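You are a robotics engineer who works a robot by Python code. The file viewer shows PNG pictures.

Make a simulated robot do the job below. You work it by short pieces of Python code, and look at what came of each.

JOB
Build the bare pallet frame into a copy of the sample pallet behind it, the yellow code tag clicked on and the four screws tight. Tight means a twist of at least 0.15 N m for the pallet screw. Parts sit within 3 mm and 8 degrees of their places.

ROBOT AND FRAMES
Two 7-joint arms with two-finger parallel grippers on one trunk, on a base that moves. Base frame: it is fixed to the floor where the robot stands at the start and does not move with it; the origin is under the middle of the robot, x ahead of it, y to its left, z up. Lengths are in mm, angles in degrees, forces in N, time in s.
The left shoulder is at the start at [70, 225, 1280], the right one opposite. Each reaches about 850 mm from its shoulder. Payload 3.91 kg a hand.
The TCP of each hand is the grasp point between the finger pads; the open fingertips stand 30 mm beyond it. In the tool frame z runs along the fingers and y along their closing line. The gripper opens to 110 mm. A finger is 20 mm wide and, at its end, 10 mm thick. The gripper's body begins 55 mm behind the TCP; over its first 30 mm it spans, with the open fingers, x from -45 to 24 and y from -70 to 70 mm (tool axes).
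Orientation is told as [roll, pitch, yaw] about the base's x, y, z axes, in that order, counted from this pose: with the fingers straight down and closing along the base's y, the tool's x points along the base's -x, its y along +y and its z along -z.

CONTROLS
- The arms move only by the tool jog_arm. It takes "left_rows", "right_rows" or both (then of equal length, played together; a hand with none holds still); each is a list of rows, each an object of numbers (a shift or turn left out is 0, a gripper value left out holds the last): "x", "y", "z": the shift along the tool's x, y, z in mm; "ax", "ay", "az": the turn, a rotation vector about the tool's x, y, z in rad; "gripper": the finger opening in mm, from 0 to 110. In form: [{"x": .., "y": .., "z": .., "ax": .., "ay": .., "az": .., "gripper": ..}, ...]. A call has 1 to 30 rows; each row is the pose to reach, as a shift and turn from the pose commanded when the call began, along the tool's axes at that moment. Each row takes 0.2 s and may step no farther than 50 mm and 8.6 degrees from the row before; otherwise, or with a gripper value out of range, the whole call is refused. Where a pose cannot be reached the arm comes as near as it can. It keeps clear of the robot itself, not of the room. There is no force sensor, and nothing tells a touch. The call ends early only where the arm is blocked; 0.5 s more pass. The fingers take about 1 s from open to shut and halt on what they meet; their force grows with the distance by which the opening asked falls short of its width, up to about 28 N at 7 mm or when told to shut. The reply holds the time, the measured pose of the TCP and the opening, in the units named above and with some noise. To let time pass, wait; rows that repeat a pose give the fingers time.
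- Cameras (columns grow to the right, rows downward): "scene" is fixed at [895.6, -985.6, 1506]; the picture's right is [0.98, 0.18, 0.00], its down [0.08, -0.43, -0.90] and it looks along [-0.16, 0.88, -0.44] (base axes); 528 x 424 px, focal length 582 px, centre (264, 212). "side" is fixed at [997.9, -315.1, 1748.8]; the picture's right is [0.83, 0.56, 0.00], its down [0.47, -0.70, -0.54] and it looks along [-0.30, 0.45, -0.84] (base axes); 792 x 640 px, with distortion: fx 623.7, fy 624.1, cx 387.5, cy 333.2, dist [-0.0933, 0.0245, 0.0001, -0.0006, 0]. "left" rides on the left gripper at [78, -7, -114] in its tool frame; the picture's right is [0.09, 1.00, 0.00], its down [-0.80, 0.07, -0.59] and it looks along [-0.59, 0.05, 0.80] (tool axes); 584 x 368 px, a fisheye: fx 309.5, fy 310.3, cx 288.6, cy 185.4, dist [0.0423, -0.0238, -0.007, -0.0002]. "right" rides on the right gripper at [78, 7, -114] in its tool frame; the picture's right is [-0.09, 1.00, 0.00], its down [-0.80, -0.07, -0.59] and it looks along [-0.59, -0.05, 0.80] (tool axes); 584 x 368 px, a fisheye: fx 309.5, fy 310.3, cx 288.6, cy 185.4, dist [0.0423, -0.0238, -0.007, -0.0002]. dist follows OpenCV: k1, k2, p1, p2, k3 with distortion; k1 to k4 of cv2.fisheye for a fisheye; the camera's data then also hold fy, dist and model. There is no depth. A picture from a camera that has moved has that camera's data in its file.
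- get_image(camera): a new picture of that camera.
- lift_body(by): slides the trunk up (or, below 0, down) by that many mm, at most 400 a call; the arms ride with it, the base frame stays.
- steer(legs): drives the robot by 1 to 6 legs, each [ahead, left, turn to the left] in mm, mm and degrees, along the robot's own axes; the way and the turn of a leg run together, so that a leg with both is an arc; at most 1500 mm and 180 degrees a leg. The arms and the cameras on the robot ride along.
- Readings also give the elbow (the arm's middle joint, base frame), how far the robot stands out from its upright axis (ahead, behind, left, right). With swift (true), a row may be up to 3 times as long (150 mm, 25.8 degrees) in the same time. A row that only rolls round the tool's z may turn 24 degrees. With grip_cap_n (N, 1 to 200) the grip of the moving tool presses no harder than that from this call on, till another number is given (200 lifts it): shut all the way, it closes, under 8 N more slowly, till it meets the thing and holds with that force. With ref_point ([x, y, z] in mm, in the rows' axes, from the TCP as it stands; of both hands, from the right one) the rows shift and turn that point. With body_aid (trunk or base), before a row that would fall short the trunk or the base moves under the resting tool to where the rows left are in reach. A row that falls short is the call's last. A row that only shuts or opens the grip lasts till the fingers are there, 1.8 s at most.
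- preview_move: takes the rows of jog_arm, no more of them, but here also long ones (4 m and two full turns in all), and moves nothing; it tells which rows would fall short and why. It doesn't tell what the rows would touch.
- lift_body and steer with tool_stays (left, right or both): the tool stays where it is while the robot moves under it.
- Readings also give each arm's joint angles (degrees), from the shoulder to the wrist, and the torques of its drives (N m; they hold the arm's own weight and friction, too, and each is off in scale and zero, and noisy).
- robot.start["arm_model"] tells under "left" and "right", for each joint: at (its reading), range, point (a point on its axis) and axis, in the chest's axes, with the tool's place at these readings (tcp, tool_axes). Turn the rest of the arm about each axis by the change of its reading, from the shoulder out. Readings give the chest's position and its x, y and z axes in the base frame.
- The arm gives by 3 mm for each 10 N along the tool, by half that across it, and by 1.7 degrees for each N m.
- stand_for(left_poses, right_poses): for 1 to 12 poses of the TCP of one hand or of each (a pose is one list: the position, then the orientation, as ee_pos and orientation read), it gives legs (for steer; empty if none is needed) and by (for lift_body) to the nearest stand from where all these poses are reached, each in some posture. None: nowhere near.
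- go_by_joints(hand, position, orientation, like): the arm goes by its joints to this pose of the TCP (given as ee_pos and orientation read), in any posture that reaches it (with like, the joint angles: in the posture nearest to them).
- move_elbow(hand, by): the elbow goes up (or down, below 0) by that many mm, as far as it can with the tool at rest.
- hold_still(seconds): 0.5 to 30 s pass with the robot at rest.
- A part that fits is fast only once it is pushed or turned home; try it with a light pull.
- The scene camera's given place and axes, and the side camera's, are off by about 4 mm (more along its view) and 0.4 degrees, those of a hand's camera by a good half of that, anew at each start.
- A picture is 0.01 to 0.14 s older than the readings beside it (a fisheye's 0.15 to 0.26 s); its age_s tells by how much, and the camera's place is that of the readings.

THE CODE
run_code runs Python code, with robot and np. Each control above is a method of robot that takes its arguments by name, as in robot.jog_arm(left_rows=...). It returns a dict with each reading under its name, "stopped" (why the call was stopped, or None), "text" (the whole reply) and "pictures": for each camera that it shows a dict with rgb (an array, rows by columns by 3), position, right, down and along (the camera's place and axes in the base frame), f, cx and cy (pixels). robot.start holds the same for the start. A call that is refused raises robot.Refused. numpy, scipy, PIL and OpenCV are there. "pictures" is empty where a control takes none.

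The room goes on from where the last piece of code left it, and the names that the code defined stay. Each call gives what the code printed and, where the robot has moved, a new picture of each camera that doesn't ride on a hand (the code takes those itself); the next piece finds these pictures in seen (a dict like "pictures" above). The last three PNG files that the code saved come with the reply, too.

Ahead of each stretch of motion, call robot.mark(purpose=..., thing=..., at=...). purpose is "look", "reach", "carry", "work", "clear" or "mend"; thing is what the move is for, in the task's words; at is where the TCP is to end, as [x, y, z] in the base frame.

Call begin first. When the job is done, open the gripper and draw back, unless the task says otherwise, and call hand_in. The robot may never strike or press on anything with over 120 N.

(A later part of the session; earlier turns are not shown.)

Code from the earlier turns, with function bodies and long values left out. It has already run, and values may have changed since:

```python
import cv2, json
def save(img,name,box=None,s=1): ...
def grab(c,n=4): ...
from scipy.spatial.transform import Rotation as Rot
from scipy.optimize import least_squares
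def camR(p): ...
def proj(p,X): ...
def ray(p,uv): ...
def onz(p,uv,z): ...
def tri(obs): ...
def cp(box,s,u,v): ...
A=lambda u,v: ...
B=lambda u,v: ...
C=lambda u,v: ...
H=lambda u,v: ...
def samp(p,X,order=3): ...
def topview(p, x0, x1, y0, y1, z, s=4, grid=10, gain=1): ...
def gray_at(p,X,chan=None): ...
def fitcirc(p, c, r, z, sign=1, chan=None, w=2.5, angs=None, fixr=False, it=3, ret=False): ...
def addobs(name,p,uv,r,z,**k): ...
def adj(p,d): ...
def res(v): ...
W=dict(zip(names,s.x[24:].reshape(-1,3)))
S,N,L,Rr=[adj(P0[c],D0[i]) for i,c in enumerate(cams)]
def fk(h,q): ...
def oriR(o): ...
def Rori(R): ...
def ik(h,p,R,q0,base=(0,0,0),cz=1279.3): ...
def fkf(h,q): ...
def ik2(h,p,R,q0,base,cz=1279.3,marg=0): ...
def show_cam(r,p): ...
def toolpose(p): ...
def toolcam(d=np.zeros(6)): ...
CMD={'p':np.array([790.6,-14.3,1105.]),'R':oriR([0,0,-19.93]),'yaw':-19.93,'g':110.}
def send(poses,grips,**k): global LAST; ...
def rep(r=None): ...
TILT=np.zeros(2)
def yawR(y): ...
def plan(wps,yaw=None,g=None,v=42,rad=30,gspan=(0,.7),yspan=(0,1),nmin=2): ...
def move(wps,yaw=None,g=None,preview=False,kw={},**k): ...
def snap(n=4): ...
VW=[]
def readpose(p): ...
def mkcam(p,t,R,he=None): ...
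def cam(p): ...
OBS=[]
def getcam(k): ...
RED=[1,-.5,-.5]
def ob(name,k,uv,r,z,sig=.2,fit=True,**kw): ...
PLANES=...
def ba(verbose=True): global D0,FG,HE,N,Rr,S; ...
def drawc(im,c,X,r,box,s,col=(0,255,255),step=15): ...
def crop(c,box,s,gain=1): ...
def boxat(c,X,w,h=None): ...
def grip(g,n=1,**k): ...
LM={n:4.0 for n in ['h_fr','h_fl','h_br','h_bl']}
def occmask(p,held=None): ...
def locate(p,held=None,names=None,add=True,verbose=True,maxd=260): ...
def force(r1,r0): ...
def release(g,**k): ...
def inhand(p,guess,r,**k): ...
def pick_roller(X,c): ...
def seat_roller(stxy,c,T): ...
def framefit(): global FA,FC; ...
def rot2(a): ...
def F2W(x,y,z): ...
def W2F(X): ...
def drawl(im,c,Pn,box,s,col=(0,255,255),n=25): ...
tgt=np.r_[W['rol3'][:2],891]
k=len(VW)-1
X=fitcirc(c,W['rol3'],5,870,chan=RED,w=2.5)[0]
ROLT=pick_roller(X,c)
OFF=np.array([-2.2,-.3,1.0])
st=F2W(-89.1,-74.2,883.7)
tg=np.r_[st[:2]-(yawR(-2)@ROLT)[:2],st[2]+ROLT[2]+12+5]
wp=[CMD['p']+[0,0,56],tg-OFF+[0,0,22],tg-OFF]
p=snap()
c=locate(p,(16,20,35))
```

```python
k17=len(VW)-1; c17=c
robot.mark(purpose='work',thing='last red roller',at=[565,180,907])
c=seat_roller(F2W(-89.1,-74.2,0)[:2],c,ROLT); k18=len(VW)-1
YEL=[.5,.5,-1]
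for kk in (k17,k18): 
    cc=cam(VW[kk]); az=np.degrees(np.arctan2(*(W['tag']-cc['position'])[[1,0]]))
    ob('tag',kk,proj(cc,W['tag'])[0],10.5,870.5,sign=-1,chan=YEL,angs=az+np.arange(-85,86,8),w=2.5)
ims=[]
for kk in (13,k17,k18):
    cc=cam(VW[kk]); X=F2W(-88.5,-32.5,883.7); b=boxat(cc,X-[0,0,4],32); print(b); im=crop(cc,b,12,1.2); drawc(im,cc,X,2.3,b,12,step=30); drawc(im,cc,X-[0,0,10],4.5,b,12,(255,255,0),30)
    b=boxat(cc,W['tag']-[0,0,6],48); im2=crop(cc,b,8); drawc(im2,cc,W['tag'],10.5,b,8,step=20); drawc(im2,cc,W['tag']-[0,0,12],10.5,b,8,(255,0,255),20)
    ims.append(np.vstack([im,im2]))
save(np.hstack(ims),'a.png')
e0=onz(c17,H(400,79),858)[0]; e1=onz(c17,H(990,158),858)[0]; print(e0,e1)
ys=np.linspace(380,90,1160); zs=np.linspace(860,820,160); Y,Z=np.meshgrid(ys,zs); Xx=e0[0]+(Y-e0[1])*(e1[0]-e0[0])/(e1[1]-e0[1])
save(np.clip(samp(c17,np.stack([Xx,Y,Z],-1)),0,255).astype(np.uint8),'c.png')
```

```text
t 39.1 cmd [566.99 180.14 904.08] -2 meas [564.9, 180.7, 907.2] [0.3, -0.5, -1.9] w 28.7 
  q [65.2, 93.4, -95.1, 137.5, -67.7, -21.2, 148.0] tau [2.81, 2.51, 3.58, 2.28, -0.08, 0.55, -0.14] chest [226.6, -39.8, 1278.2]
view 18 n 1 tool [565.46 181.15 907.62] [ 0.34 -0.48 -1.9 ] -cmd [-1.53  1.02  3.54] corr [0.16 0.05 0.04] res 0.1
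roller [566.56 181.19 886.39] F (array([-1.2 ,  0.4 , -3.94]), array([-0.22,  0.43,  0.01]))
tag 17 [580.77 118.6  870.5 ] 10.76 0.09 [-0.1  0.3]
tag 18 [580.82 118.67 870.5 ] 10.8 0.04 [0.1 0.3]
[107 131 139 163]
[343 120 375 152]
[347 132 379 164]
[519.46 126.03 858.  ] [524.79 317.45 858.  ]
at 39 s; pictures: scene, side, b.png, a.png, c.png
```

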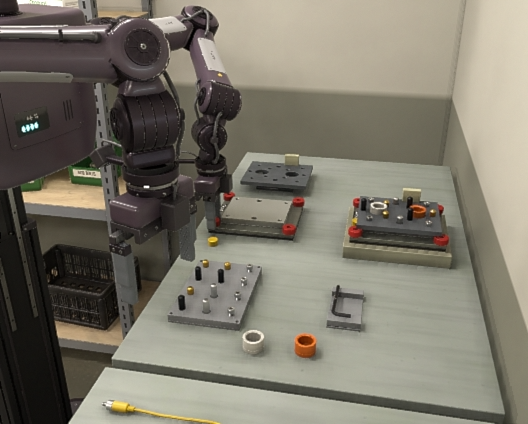

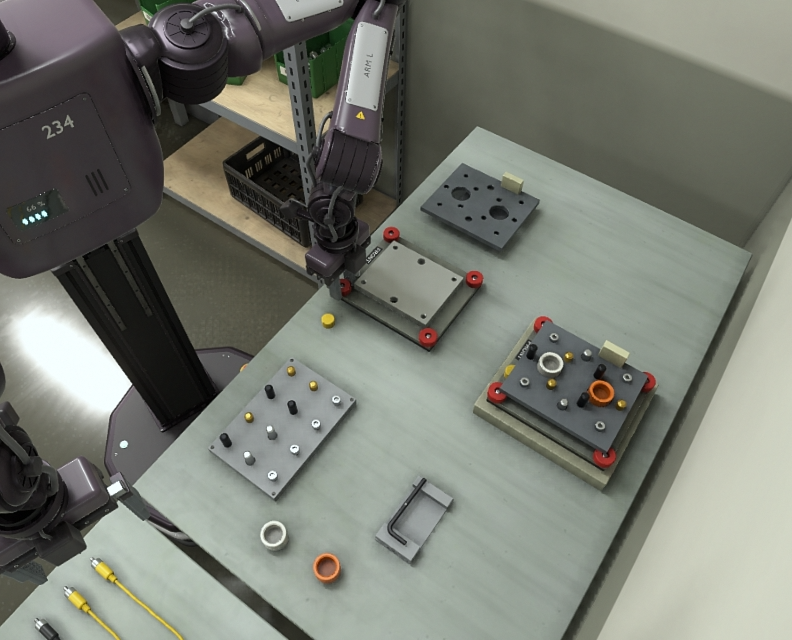

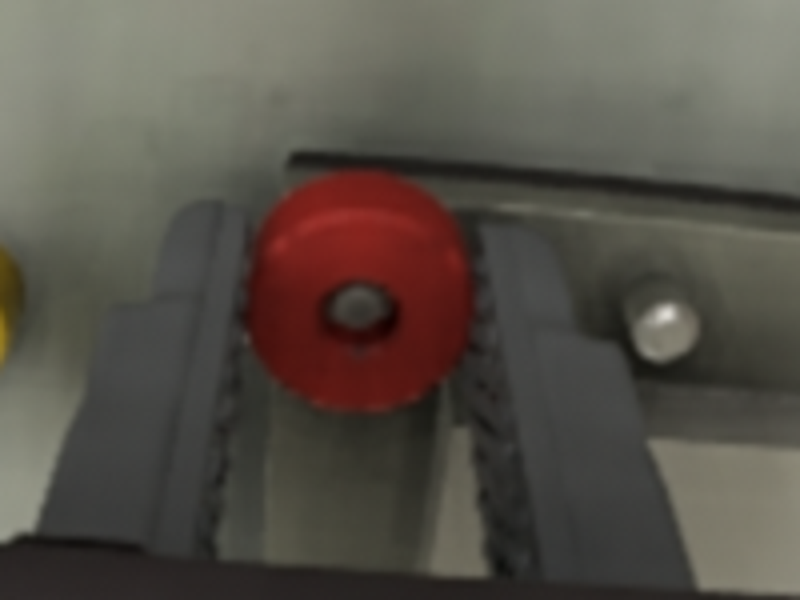

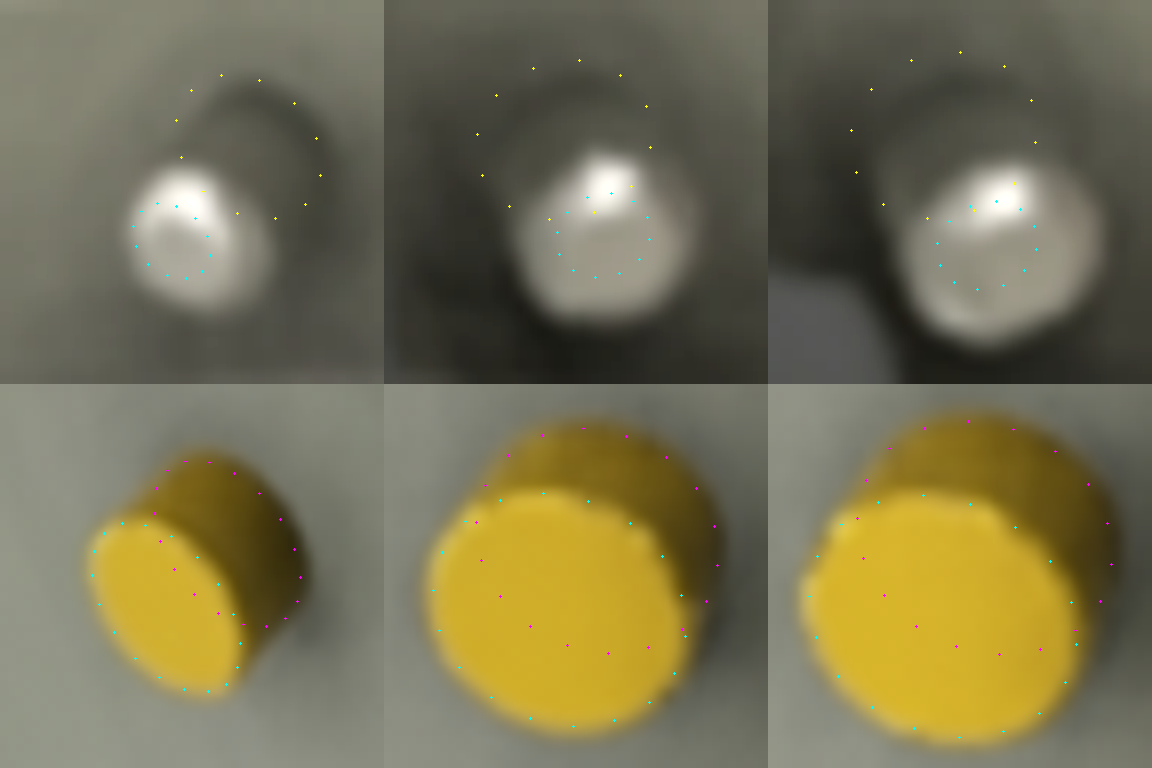

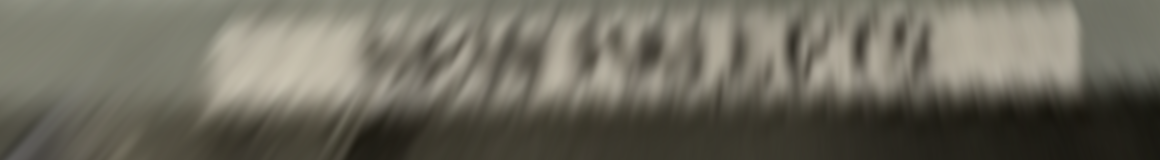

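```python
OFF=np.array([-1.6,.3,.9]); TILT[:]=[-.05,-.05]
robot.mark(purpose='clear',thing='last red roller',at=[565,180,935])
release(37)
tgt=np.r_[580.8,118.6,892]
robot.mark(purpose='reach',thing='yellow code tag',at=tgt.tolist())
move([CMD['p']+[0,0,30],tgt-OFF+[0,0,40],tgt-OFF+[0,0,22]],yaw=-2,g=34,rad=15,v=30,gspan=(.4,.8)); rep()
p=snap(); c=locate(p); k=len(VW)-1
az=np.degrees(np.arctan2(*(W['tag']-c['position'])[[1,0]]))
ob('tag',k,proj(c,W['tag'])[0],10.8,870.5,sign=-1,chan=YEL,angs=az+np.arange(-85,86,8),w=2.5)
print(fitcirc(c,W['tag'],10.8,870.5,sign=-1,chan=YEL,w=2))
save(p['rgb'],'l.png',None,2)
```

```text
t 41.9 cmd [582.4 118.3 913.1] -2 meas [581.6, 118.9, 914.5] [-0.2, 0.0, -1.9] w 34.0 
  q [66.4, 78.1, -90.4, 135.2, -76.1, -20.0, 162.7] tau [7.88, 3.04, 6.24, 3.06, 0.08, 0.1, -0.15] chest [227.2, -40.1, 1278.1]
   h_fr [1.12 0.63] 3.95 0.22 
   h_fl [1.42 0.84] 3.66 0.25 
   rack_fl [0.8  0.25] 2.83 0.1 
view 19 n 3 tool [581.05 118.54 913.8 ] [-0.24  0.07 -1.86] -cmd [-1.35  0.24  0.7 ] corr [-0.81 -0.33 -0.3 ] res 0.9
tag 19 [580.82 118.64 870.5 ] 10.84 0.08 [-0.1  0.4]
(array([580.64, 118.51, 870.5 ]), np.float64(10.945015623950793), 0.10343592730513862)
at 42 s; pictures: scene, side, l.png
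```

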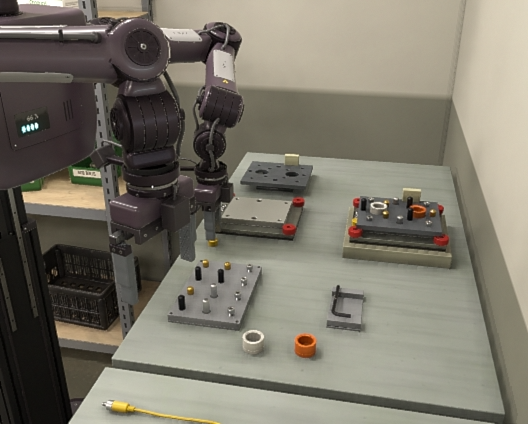

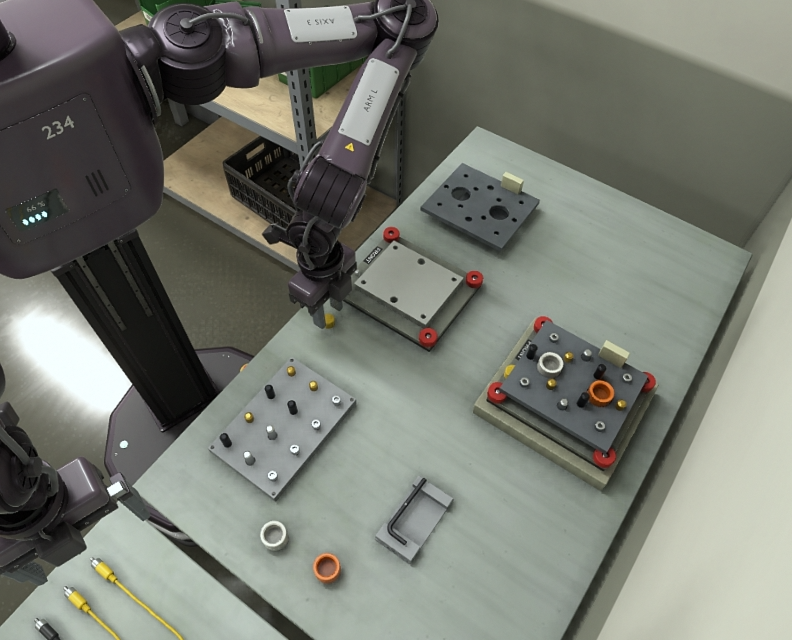

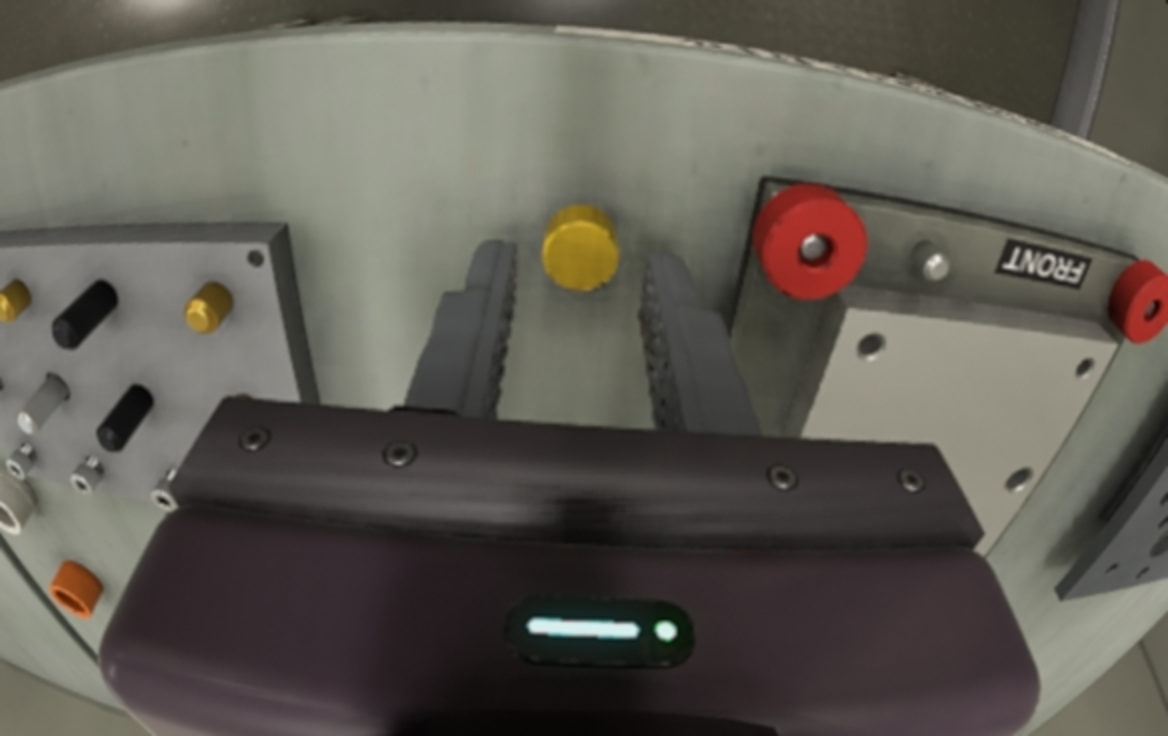

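```python
off=c['t']-CMD['p']; tg=np.r_[580.7,118.55,891.8]
move([np.r_[tg[:2],905]-off,tg-off],v=12,rad=4); grip(10); rep()
p=snap(); cc=locate(p,(12,20,35),verbose=False); zt=cc['t'][2]-870.5
TAGT,r_,e=inhand(p,[0,0,zt],10.8,sign=-1,chan=YEL,w=2,angs=np.r_[-60:61:8,120:241:8]); print('in hand',TAGT,r_,e)
OFF=np.array([-1.6,.3,.9])
st=F2W(-88,-32,883.7); tg=np.r_[st[:2]-(yawR(-2)@TAGT)[:2],st[2]+TAGT[2]+12.5+6]; print(tg)
robot.mark(purpose='carry',thing='yellow code tag',at=[tg[0],tg[1],907])
move([CMD['p']+[0,0,44],tg-OFF+[0,0,12],tg-OFF],rad=18,v=32); rep()
p=snap(); c=locate(p,(12,20,35)); save(p['rgb'],'l.png',None,2); print(inhand(p,TAGT,10.8,sign=-1,chan=YEL,w=2,angs=np.r_[-60:61:8,120:241:8]))
```

```text
t 43.8 cmd [582.05 118.31 891.1 ] -2 meas [581.1, 119.4, 892.1] [-0.3, 0.0, -1.9] w 20.9 
  q [63.4, 77.1, -92.1, 132.5, -72.1, -22.9, 159.7] tau [7.47, 2.68, 5.95, 3.24, 0.1, -0.01, -0.12] chest [227.2, -40.0, 1278.1]
view 20 n 2 tool [580.7  119.65 892.19] [-0.27  0.06 -1.86] -cmd [-1.35  1.34  1.09] corr [-0.5   0.19  0.09] res 0.5
in hand [ 0.22  0.1  21.69] 10.99785707245657 0.1080814307765312
[568.32 222.42 923.89]
t 45.8 cmd [569.92 222.12 922.99] -2 meas [568.0, 222.1, 925.4] [-0.3, 0.0, -1.9] w 20.9 
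  q [65.8, 104.4, -92.4, 137.7, -67.3, -14.6, 138.1] tau [3.17, 3.78, 5.73, 2.27, 0.13, 0.03, -0.14] chest [226.0, -39.5, 1278.3]
   h_fl [0.59 0.15] 4.06 0.2 
view 21 n 1 tool [568.46 222.77 925.48] [-0.31  0.1  -1.95] -cmd [-1.47  0.65  2.49] corr [-0.33 -0.01 -0.22] res 0.3
(array([ 0.35, -0.04, 21.69]), np.float64(11.148598362662856), 0.09642446390111736)
at 46 s; pictures: scene, side, l.png
```

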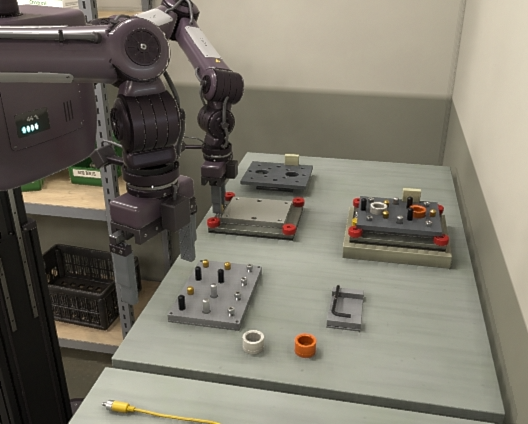

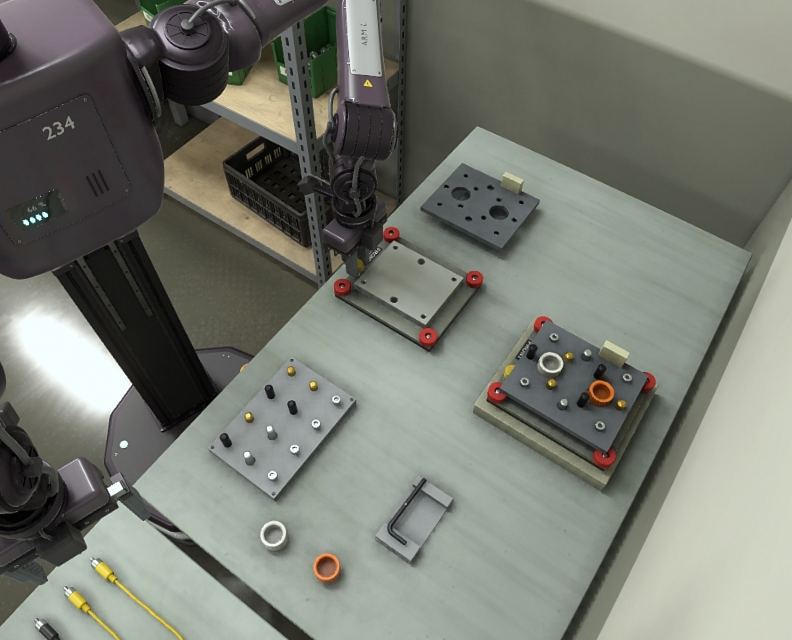

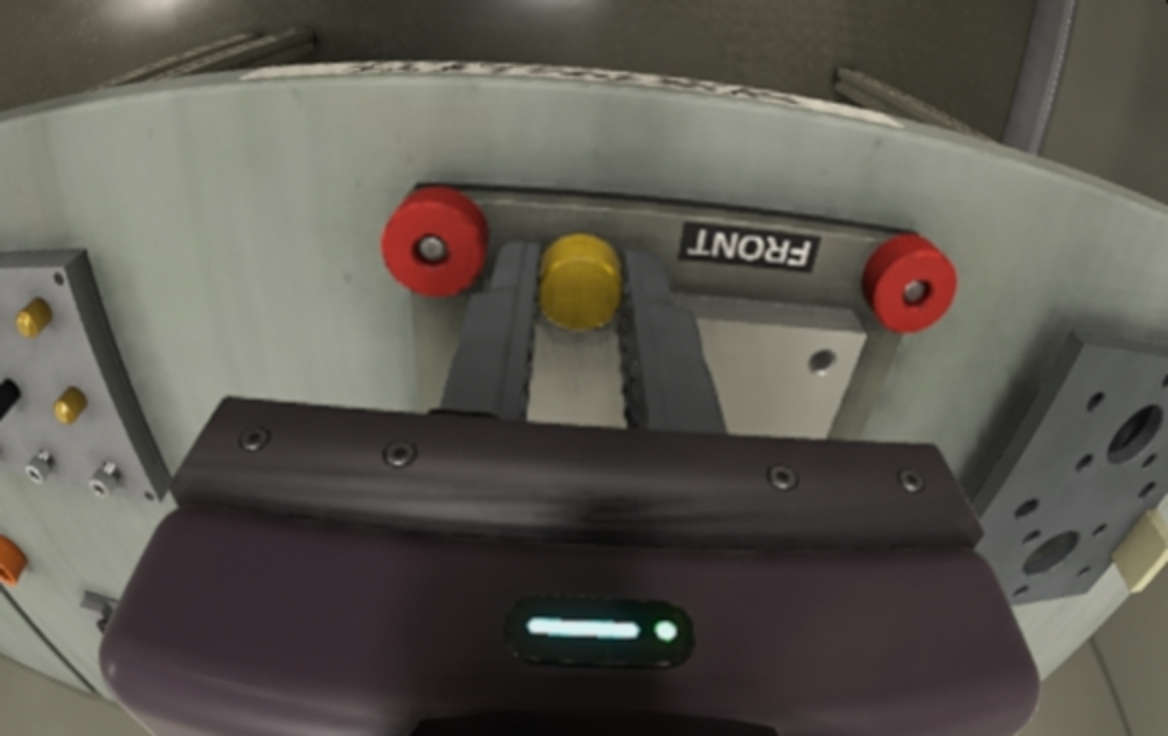

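```python
r0=LAST; off=c['t']-CMD['p']; off[2]=1.5
tg=np.r_[F2W(-88,-32,0)[:2]-(yawR(-2)@TAGT)[:2],908-5.5]
robot.mark(purpose='work',thing='yellow code tag',at=[tg[0],tg[1],908])
move([np.r_[tg[:2],921]-off,tg-off],v=5,rad=2); rep()
p=snap(); c=locate(p,(12,20,35)); print(inhand(p,TAGT,10.8,sign=-1,chan=YEL,w=2,angs=np.r_[-60:61:8,120:241:8]),force(LAST,r0))
save(p['rgb'],'b.png',(170,70,400,220),5)
```

```text
t 47.4 cmd [569.79 221.77 901.  ] -2 meas [569.1, 222.5, 908.9] [0.0, 0.1, -2.0] w 20.9 
  q [63.7, 102.1, -94.5, 135.4, -64.0, -16.9, 137.1] tau [1.47, 1.81, 2.82, 1.58, 1.01, 0.47, -0.11] chest [224.2, -39.2, 1278.0]
   h_fl [1.39 0.66] 3.92 0.12 
view 22 n 1 tool [568.44 222.83 907.81] [-0.02  0.08 -1.97] -cmd [-1.35  1.05  6.81] corr [-0.7  -0.17 -0.66] res 0.7
(array([ 0.32,  0.13, 21.69]), np.float64(11.011870401209308), 0.09980938747913726) (array([  0.94,  -3.1 , -17.2 ]), array([-0.21,  0.05,  0.03]))
at 47 s; pictures: scene, side, b.png
```

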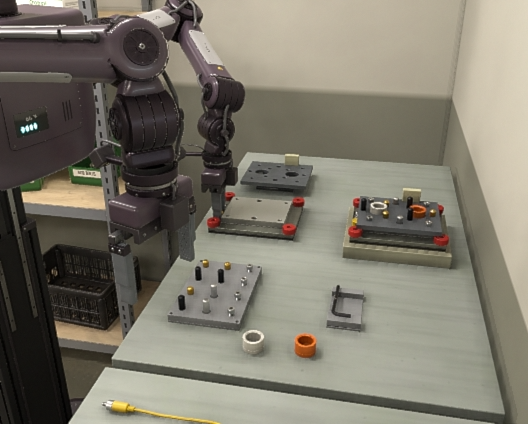

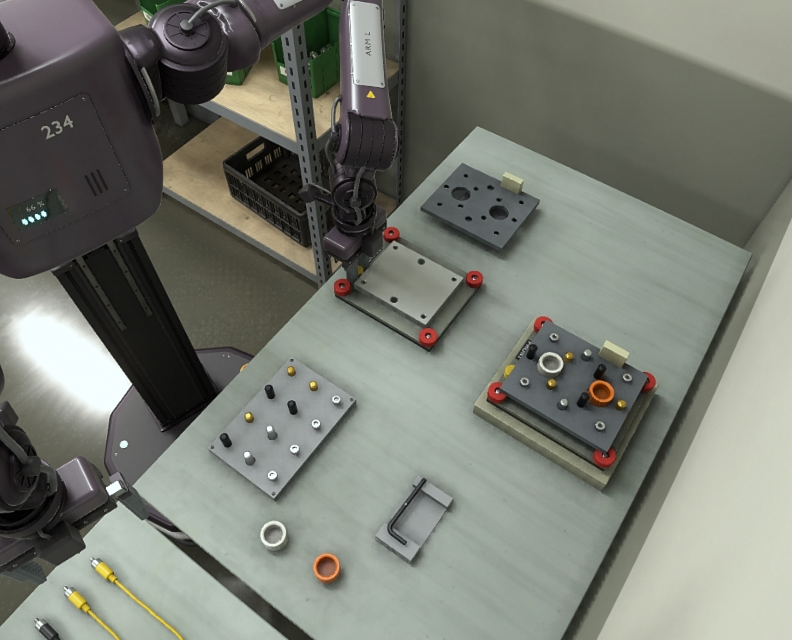

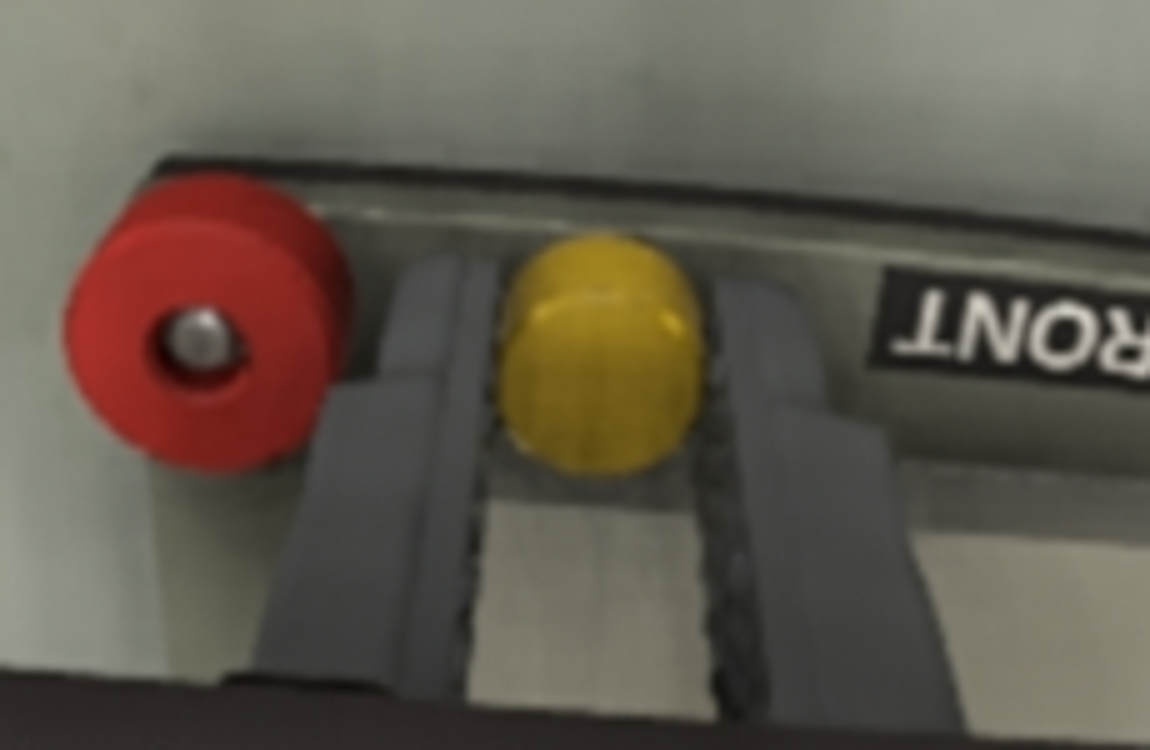

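```python
pp=p; r1=LAST
robot.mark(purpose='work',thing='yellow code tag',at=[568,222.5,910])
move([CMD['p']+[0,0,8.2]],v=4); rep()
p=snap(); c=locate(p,(12,20,35)); print(inhand(p,TAGT,10.8,sign=-1,chan=YEL,w=2,angs=np.r_[-60:61:8,120:241:8]),force(LAST,r0))
def relmotion(pa,pb,pts,win=9):
    # tool motion from view a to view b, from patches round known 3D points
    ca=cam(pa); ga=cv2.cvtColor(pa['rgb'],cv2.COLOR_RGB2GRAY); gb=cv2.cvtColor(pb['rgb'],cv2.COLOR_RGB2GRAY)
    ua=proj(ca,pts); ub,stt,_=cv2.calcOpticalFlowPyrLK(ga,gb,(ua-.5).astype(np.float32),None,winSize=(2*win+1,2*win+1),maxLevel=1); ub=ub+.5
    tb,Rb=readpose(pb)
    def f(v):
        q=mkcam(pb,ca['t']+v[:3],Rot.from_rotvec(np.radians(v[3:])).as_matrix()@Rb); return np.r_[((proj(q,pts)-ub)/.15).ravel(),v[3:]/.07]
    s=least_squares(f,np.zeros(6),loss='soft_l1'); return s.x[:3],np.abs(s.fun[:-3]).max()
print(relmotion(pp,p,np.array([F2W(-89,-74,885),F2W(-89,74,885),F2W(-62,48,887.6),F2W(-89,10,873.8),F2W(-89,32,873.8),W['rack_fl']])))
save(np.vstack([crop(pp,(170,70,480,200),4),crop(p,(170,70,480,200),4)]),'b.png')
```

```text
t 48.3 cmd [569.79 221.77 909.2 ] -2 meas [569.2, 222.5, 908.9] [-0.2, 0.0, -1.7] w 20.9 
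  q [63.6, 102.6, -94.3, 135.9, -63.9, -16.9, 137.2] tau [3.71, 3.5, 6.96, 4.21, 0.03, 0.48, -0.09] chest [226.2, -40.1, 1277.0]
   h_fl [1.13 0.75] 3.86 0.1 
view 23 n 1 tool [568.7  222.78 907.87] [-0.18  0.05 -1.8 ] -cmd [-1.09  1.   -1.33] corr [-0.5  -0.28 -0.61] res 0.6
(array([ 0.23,  0.13, 21.69]), np.float64(10.956357149612584), 0.19670882184797556) (array([-2.35, -2.26,  9.27]), array([ 0.23, -0.01,  0.05]))
(array([-0.04,  0.03, -0.05]), np.float64(1.5549170730200028))
at 48 s; pictures: scene, side, b.png
```

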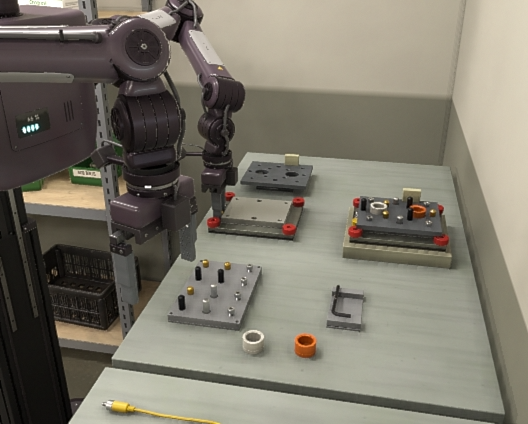

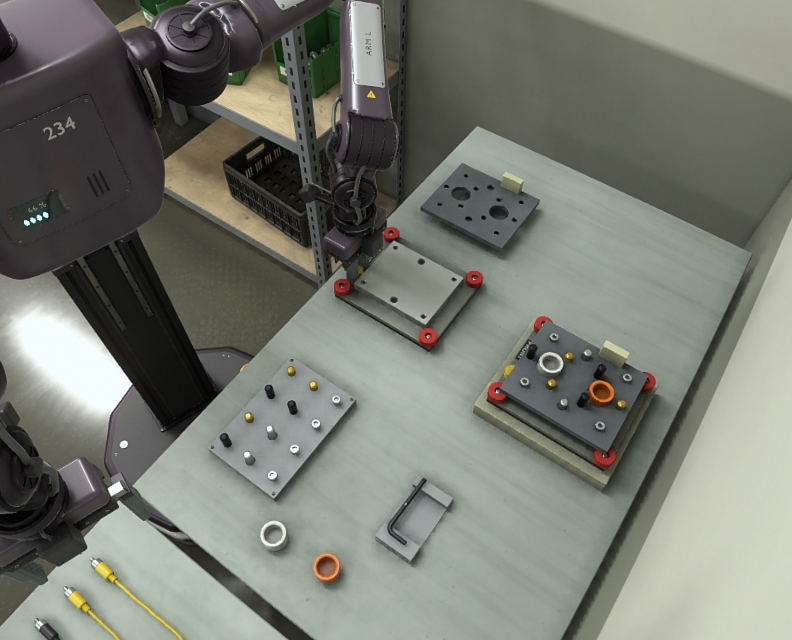

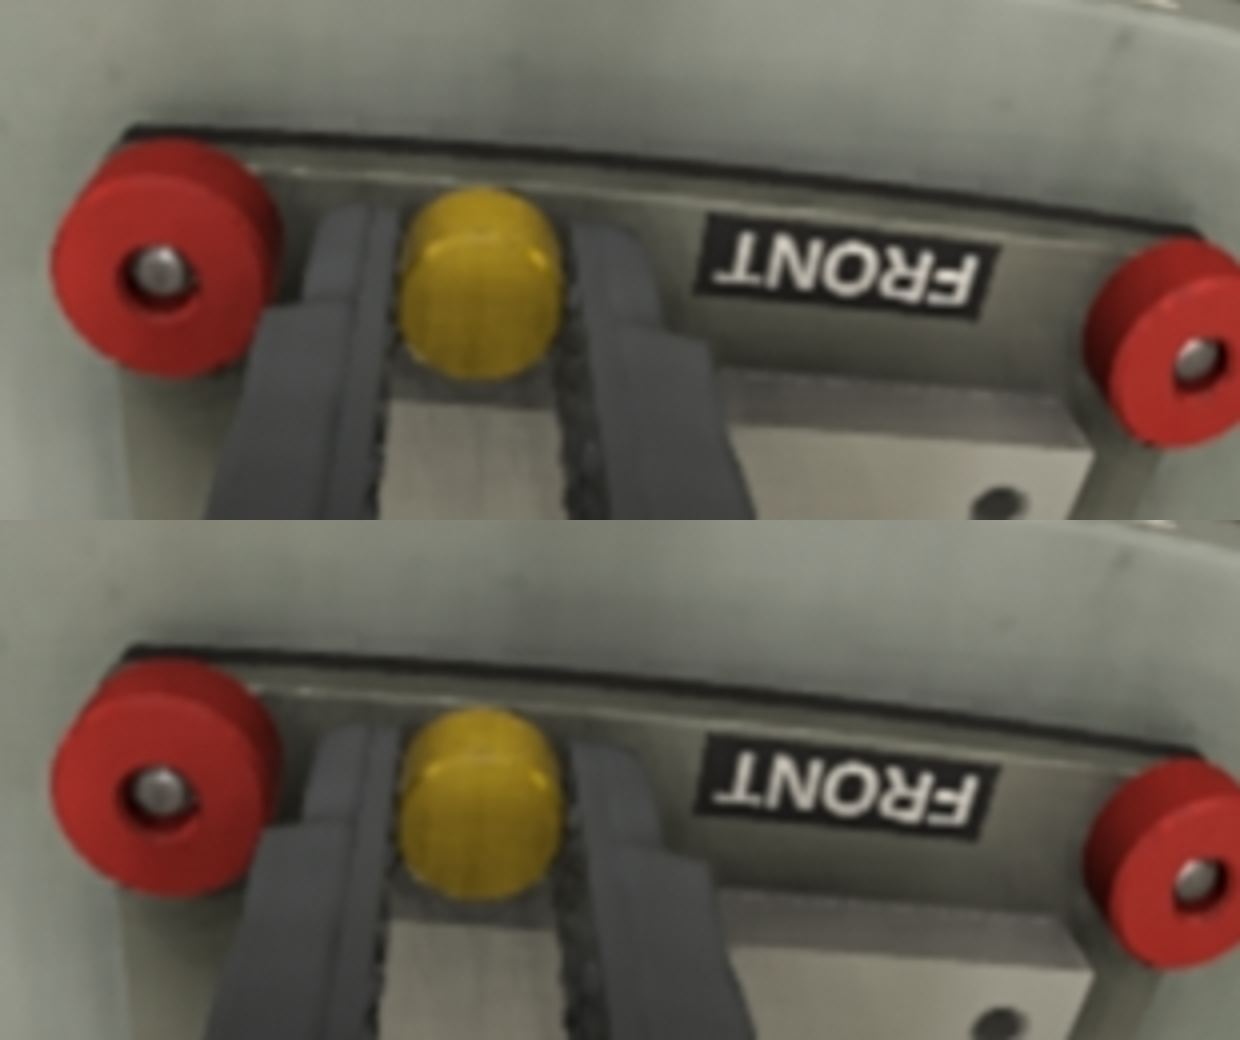

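```python
move([CMD['p']+[0,0,1.6]],v=4); rep()
p=snap(); c=locate(p,(12,20,35)); print(inhand(p,TAGT,10.8,sign=-1,chan=YEL,w=2,angs=np.r_[-60:61:8,120:241:8]),force(LAST,r0))
print(relmotion(pp,p,np.array([F2W(-89,-74,885),F2W(-89,74,885),F2W(-62,48,887.6),F2W(-89,10,873.8),F2W(-89,32,873.8),W['rack_fl']])))
```

```text
t 49.0 cmd [569.79 221.77 910.8 ] -2 meas [567.9, 222.6, 911.8] [-0.3, 0.1, -2.0] w 20.9 
  q [63.8, 103.0, -93.9, 136.2, -64.4, -16.5, 137.2] tau [3.24, 3.39, 5.66, 2.32, -0.03, 0.34, -0.11] chest [225.3, -39.0, 1277.0]
   h_fl [0.95 0.9 ] 4.02 0.11 
view 24 n 1 tool [567.81 222.31 911.4 ] [-0.24  0.06 -1.96] -cmd [-1.98  0.53  0.6 ] corr [-0.36 -0.42 -0.58] res 0.5
(array([ 0.44, -0.19, 21.69]), np.float64(11.1902946430675), 0.19279254264784385) (array([ 0.17, -0.34,  0.98]), array([0.01, 0.36, 0.03]))
(array([-0.47, -0.12,  2.86]), np.float64(1.8079775780428995))
at 49 s; pictures: scene, side
```

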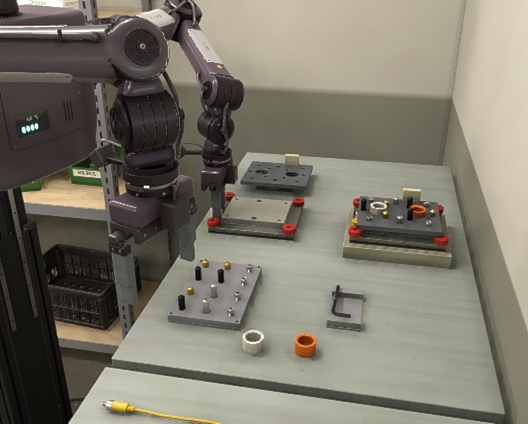

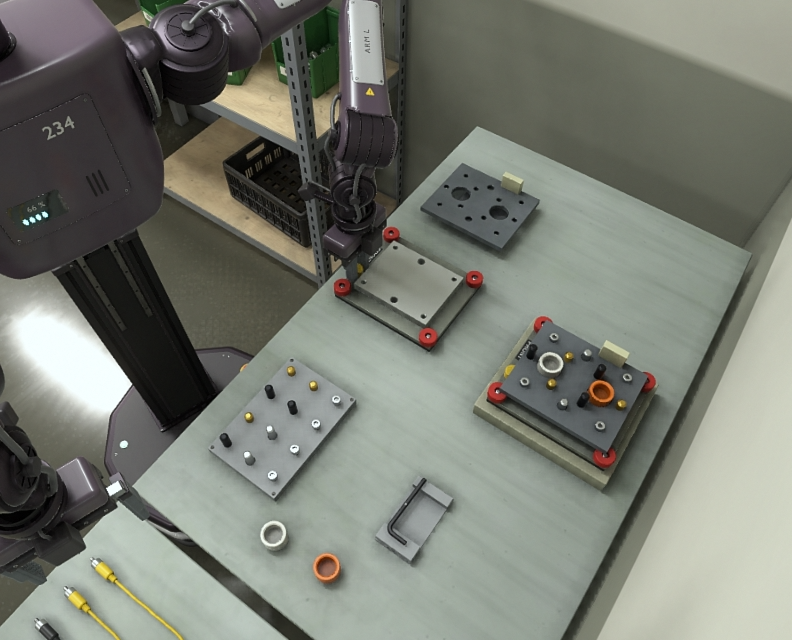

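```python
robot.mark(purpose='mend',thing='yellow code tag',at=[568,222.5,908])
xy=np.array([569.95,221.9])
move([np.r_[xy,922.5]],v=8); rep(); r0=LAST
move([np.r_[xy,900.3]],v=5); rep()
pp=snap(); c=locate(pp,(12,20,35)); print(inhand(pp,TAGT,10.8,sign=-1,chan=YEL,w=2,angs=np.r_[-60:61:8,120:241:8]),force(LAST,r0))
PTS=np.array([F2W(-89,-74,885),F2W(-89,74,885),F2W(-62,48,887.6),F2W(-89,10,873.8),F2W(-89,32,873.8),W['rack_fl']])
print('vs first seat',relmotion(VW[22],pp,PTS))
robot.mark(purpose='work',thing='yellow code tag',at=[568,222.5,909])
move([np.r_[xy,908.7]],v=4); rep()
p=snap(); c=locate(p,(12,20,35)); print(force(LAST,r0)); print('pull',relmotion(pp,p,PTS))
```

```text
t 49.7 cmd [569.95 221.9  922.5 ] -2 meas [568.9, 223.0, 923.4] [-0.3, 0.0, -1.9] w 20.9 
  q [64.8, 104.2, -91.9, 137.5, -66.8, -14.7, 138.1] tau [2.98, 3.1, 5.79, 1.6, 0.03, 0.05, -0.09] chest [225.2, -38.8, 1276.9]
t 51.4 cmd [569.95 221.9  900.3 ] -2 meas [568.3, 222.8, 907.0] [-0.2, 0.0, -1.9] w 21.2 
  q [62.8, 102.2, -93.8, 135.3, -63.6, -16.8, 136.9] tau [0.49, 2.57, 2.46, 0.67, 0.93, 0.12, -0.16] chest [223.2, -38.8, 1276.7]
   h_fl [-0.4  -0.47] 3.89 0.18 
view 25 n 1 tool [568.53 222.83 907.74] [-0.15  0.04 -1.88] -cmd [-1.42  0.93  7.44] corr [0.14 0.25 0.26] res 0.2
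(array([ 0.37,  0.07, 21.69]), np.float64(11.062330002817198), 0.11806122475174163) (array([ -0.38,  -0.65, -19.36]), array([-0.59, -0.59, -0.06]))
vs first seat (array([ 0.04,  0.01, -0.24]), np.float64(1.278942563558303))
t 52.4 cmd [569.95 221.9  908.7 ] -2 meas [568.4, 222.9, 906.9] [-0.1, 0.2, -1.9] w 20.7 
  q [62.7, 102.5, -93.6, 135.7, -63.7, -16.8, 137.0] tau [4.21, 4.85, 7.49, 2.46, 0.04, -0.51, -0.17] chest [226.6, -38.6, 1277.3]
   h_fl [-0.07  0.17] 3.94 0.19 
view 26 n 1 tool [568.56 222.56 907.39] [-0.13  0.2  -1.88] -cmd [-1.39  0.66 -1.31] corr [ 0.08 -0.13 -0.02] res 0.1
(array([-1.41,  1.49,  8.9 ]), array([-0.04, -0.74, -0.07]))
pull (array([ 0.06,  0.02, -0.62]), np.float64(0.9074191500788705))
at 52 s; pictures: scene, side
```

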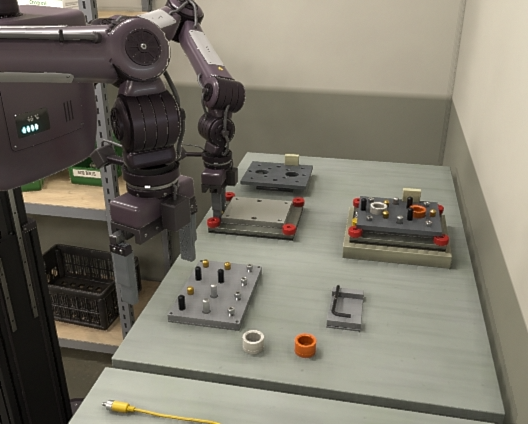

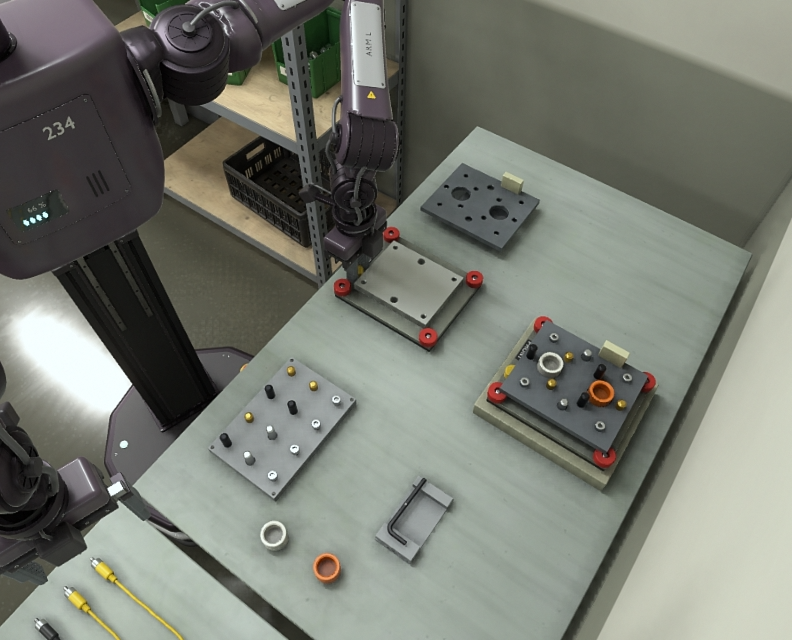

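```python
PH={'p_fr':(-62,-48,4.3),'p_fl':(-62,48,4.3),'p_br':(62,-48,4.3),'p_bl':(62,48,4.3),'p_dr':(3,-48,6.2),'p_dl':(-3,48,6.2),'p_Bf':(-42,0,18.1),'p_Bb':(42,0,18.1),
    'p_f':(-75,0,4.8),'p_b':(75,0,4.8),'p_mfr':(-25.5,-28.6,4.8),'p_mfl':(-25.5,28.6,4.8),'p_mbr':(25.5,-28.6,4.8),'p_mbl':(25.5,28.6,4.8)}
PC=(W['p_Bf']+W['p_Bb'])/2; PA=np.degrees(np.arctan2(*(W['p_Bb']-W['p_Bf'])[[1,0]])); print(PC,PA)
for n,(x,y,r_) in PH.items():
    if n not in W: W[n]=np.r_[PC[:2]+rot2(PA)@[x,y],PC[2]]
    LM[n]=r_
    if n not in PLANES[2]: PLANES[2].append(n)
    if not any(o[0]==n and o[1]=='side' for o in OBS): ob(n,'side',proj(S,W[n])[0],r_,PC[2])
for k in (9,13,21,22):
    locate(VW[k],(16,20,35),maxd=300,verbose=False)
ob('h_fr',13,H(227,378),4.1,887.7,w=2)
ba(False); framefit()
PC=(W['p_Bf']+W['p_Bb'])/2; PA=np.degrees(np.arctan2(*(W['p_Bb']-W['p_Bf'])[[1,0]])); print(PC,PA)
for n in PH: print(n,W[n],rot2(-PA)@(W[n]-PC)[:2],sum(o[0]==n for o in OBS))
def P2W(x,y,dz=0): return np.r_[PC[:2]+rot2(PA)@[x,y],PC[2]+dz]
ims=[]
for k,b in ((9,np.array([400,0,584,200])),(13,np.array([400,120,584,320]))):
    c=cam(VW[k]); im=crop(c,b,4,1.4)
    for dz,col in((0,(0,255,255)),(-12,(255,255,0))): drawl(im,c,[P2W(x,y,dz) for x,y in[(88,75),(-88,75),(-88,-75),(88,-75),(88,75)]],b,4,col,n=30)
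    drawl(im,c,[P2W(x,y,30) for x,y in[(13,61),(55,61),(55,75),(13,75),(13,61)]],b,4,(255,0,0),n=8)
    ims.append(im)
save(np.hstack(ims),'a.png')
```

```text
[667.66 484.33 888.65] -1.309834135407583
p_br side [730.33 435.04 888.65] 4.5 0.33 [0.9 0.4]
p_bl side [732.62 531.07 888.65] 4.24 0.15 [0.9 0.4]
p_dr side [670.47 436.23 888.65] 6.3 0.28 [0.4 0.2]
p_b side [742.82 482.63 888.65] 4.56 0.23 [0.1 0. ]
p_mfr side [641.31 456.59 888.65] 4.66 0.16 [-0.  -0.1]
p_mfl side [643.   513.4  888.65] 4.52 0.2 [0.1 0.1]
p_mbr side [692.47 455.04 888.65] 4.79 0.11 [-0.  0.]
p_mbl side [693.81 512.23 888.65] 4.53 0.32 [-0.  0.]
view 9 n 8 tool [746.73 326.26 922.77] [-0.01  0.11  0.1 ] -cmd [-2.79  0.53  1.67] corr [-0.86  0.08  0.19] res 7.0
view 13 n 5 tool [568.37 329.05 920.54] [ 0.39 -0.01 -9.87] -cmd [-1.42  0.74 -0.19] corr [-0.63 -0.63 -0.36] res 1.2
view 21 n 2 tool [568.72 222.99 925.07] [-0.3   0.1  -1.94] -cmd [-1.21  0.87  2.08] corr [-0.08  0.21 -0.63] res 0.6
view 22 n 2 tool [568.45 222.61 908.35] [-0.06  0.08 -1.93] -cmd [-1.34  0.83  7.35] corr [-0.69 -0.39 -0.11] res 1.9
h_fr 13 [593.91 207.77 887.7 ] 3.93 0.2 [0.2 0.4]
rms 0.66 HE [ 0.17  1.74 -3.13  0.05  0.28  0.13] sd [0.21 0.49 1.07 0.08 0.06 0.05] finger [-0.53 -0.19  0.97] cam in tool [  78.47   -6.67 -117.55]
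frame [656.93 252.61] -1.2572969423110245 124.08196965071217 96.0188052090362 887.8000339547725
[667.75 484.15 888.72] -1.2026088144027862
p_fr [606.35 437.76 888.73] [-60.42 -47.67] 5
p_fl [608.9  533.73 888.73] [-59.88  48.33] 4
p_br [730.57 434.84 888.74] [ 63.84 -47.98] 2
p_bl [733.   530.78 888.74] [64.25 47.98] 2
p_dr [670.72 436.19 888.73] [  3.98 -47.89] 2
p_dl [664.99 532.33 888.74] [-3.77 48.11] 3
p_Bf [625.65 485.04 888.72] [-42.11   0.  ] 5
p_Bb [709.85 483.27 888.73] [42.11  0.  ] 4
p_f [592.85 485.92 888.74] [-74.92   0.2 ] 5
p_b [742.88 482.41 888.72] [75.14 -0.16] 2
p_mfr [641.5  456.5  888.73] [-25.66 -28.2 ] 1
p_mfl [643.04 513.36 888.72] [-25.32  28.68] 2
p_mbr [692.67 455.13 888.73] [ 25.52 -28.5 ] 2
p_mbl [694.14 512.26 888.74] [25.79 28.65] 2
at 52 s; pictures: a.png
```

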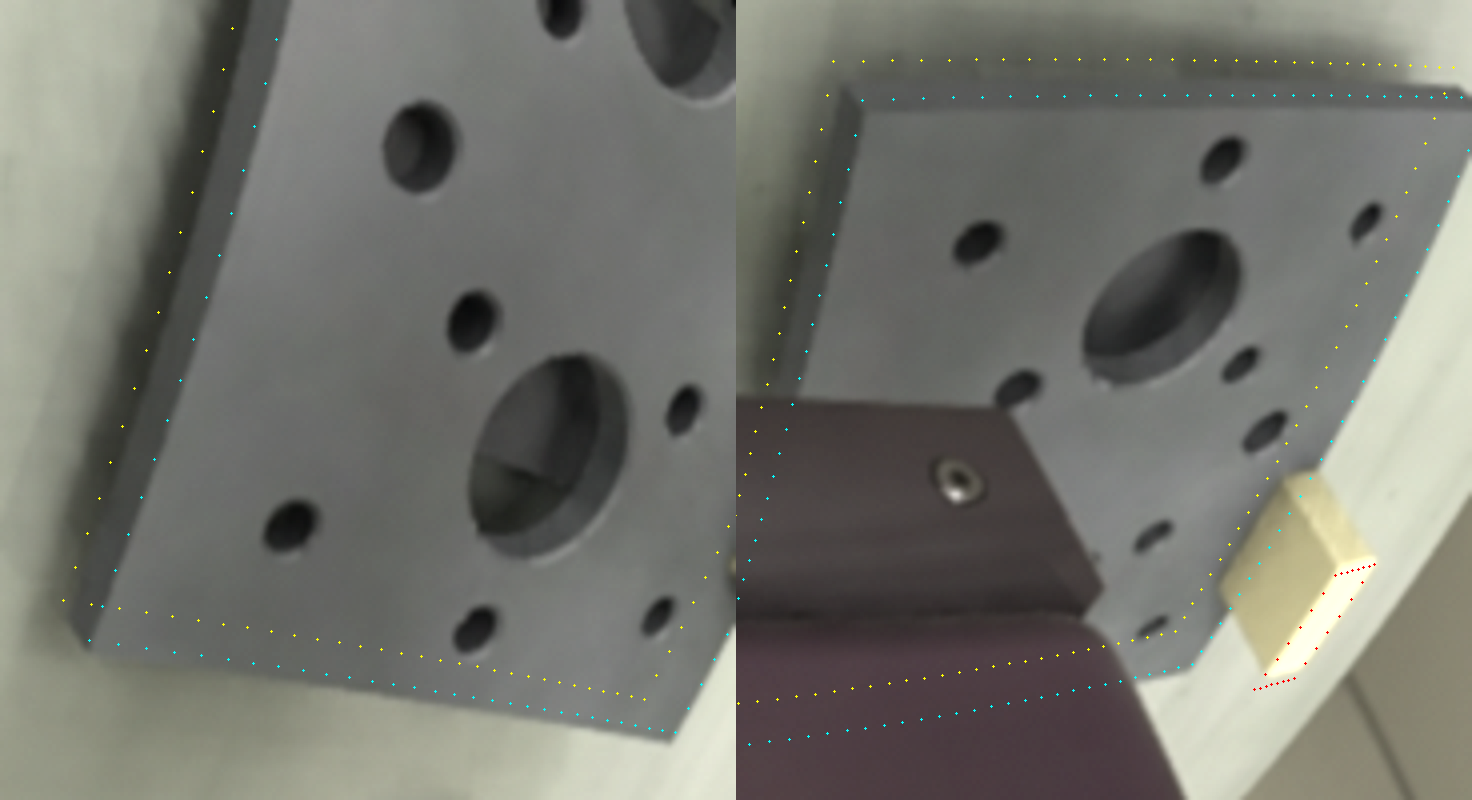

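```python
robot.mark(purpose='clear',thing='yellow code tag',at=[568,222,945])
q=CMD['p']-[0,0,2.0]; send([(q,CMD['R'])]*2,[10,27]); 
OFF=np.array([-1.6,.6,1.0]); TILT[:]=[.05,-.1]
tgt=np.r_[PC[:2],912]
wp=[CMD['p']+[0,0,50],tgt-OFF+[0,0,46],tgt-OFF+[0,0,20]]
robot.mark(purpose='reach',thing='top plate',at=tgt.tolist())
move(wp,yaw=-91.2,g=74,rad=22,v=42,gspan=(.25,.8),yspan=(.1,.95)); rep()
p=snap(); c=locate(p); save(p['rgb'],'l.png',None,2)
```

```text
t 57.6 cmd [669.35 483.55 931.  ] -91.2 meas [667.4, 484.0, 931.2] [-0.1, 0.0, -91.3] w 73.7 
  q [60.2, 107.6, -87.6, 88.3, -63.9, 9.4, 1.7] tau [2.94, 6.79, 7.86, -1.54, 0.16, -0.17, -0.07] chest [224.7, -38.1, 1281.1]
   p_fl [-1.83 -1.47] 5.21 0.11 REJ
   p_f [-2.19 -1.27] 5.48 0.1 
   p_dl [-2.18 -1.7 ] 6.7 0.25 REJ
   p_bl [-2.27 -1.46] 4.61 0.18 
   p_dr [-2.19 -0.83] 6.53 0.19 
   p_b [-2.31 -0.95] 4.84 0.21 
   p_mfr [-2.17 -1.34] 5.02 0.3 REJ
   p_mfl [-2.28 -1.32] 5.28 0.1 
   p_mbr [-2.06 -0.9 ] 4.68 0.11 
   p_mbl [-2.33 -1.52] 5.14 0.21 
view 27 n 7 tool [670.09 485.39 931.76] [ -0.06   0.01 -91.29] -cmd [0.73 1.84 0.76] corr [2.18 1.32 0.24] res 1.4
at 58 s; pictures: scene, side, l.png
```

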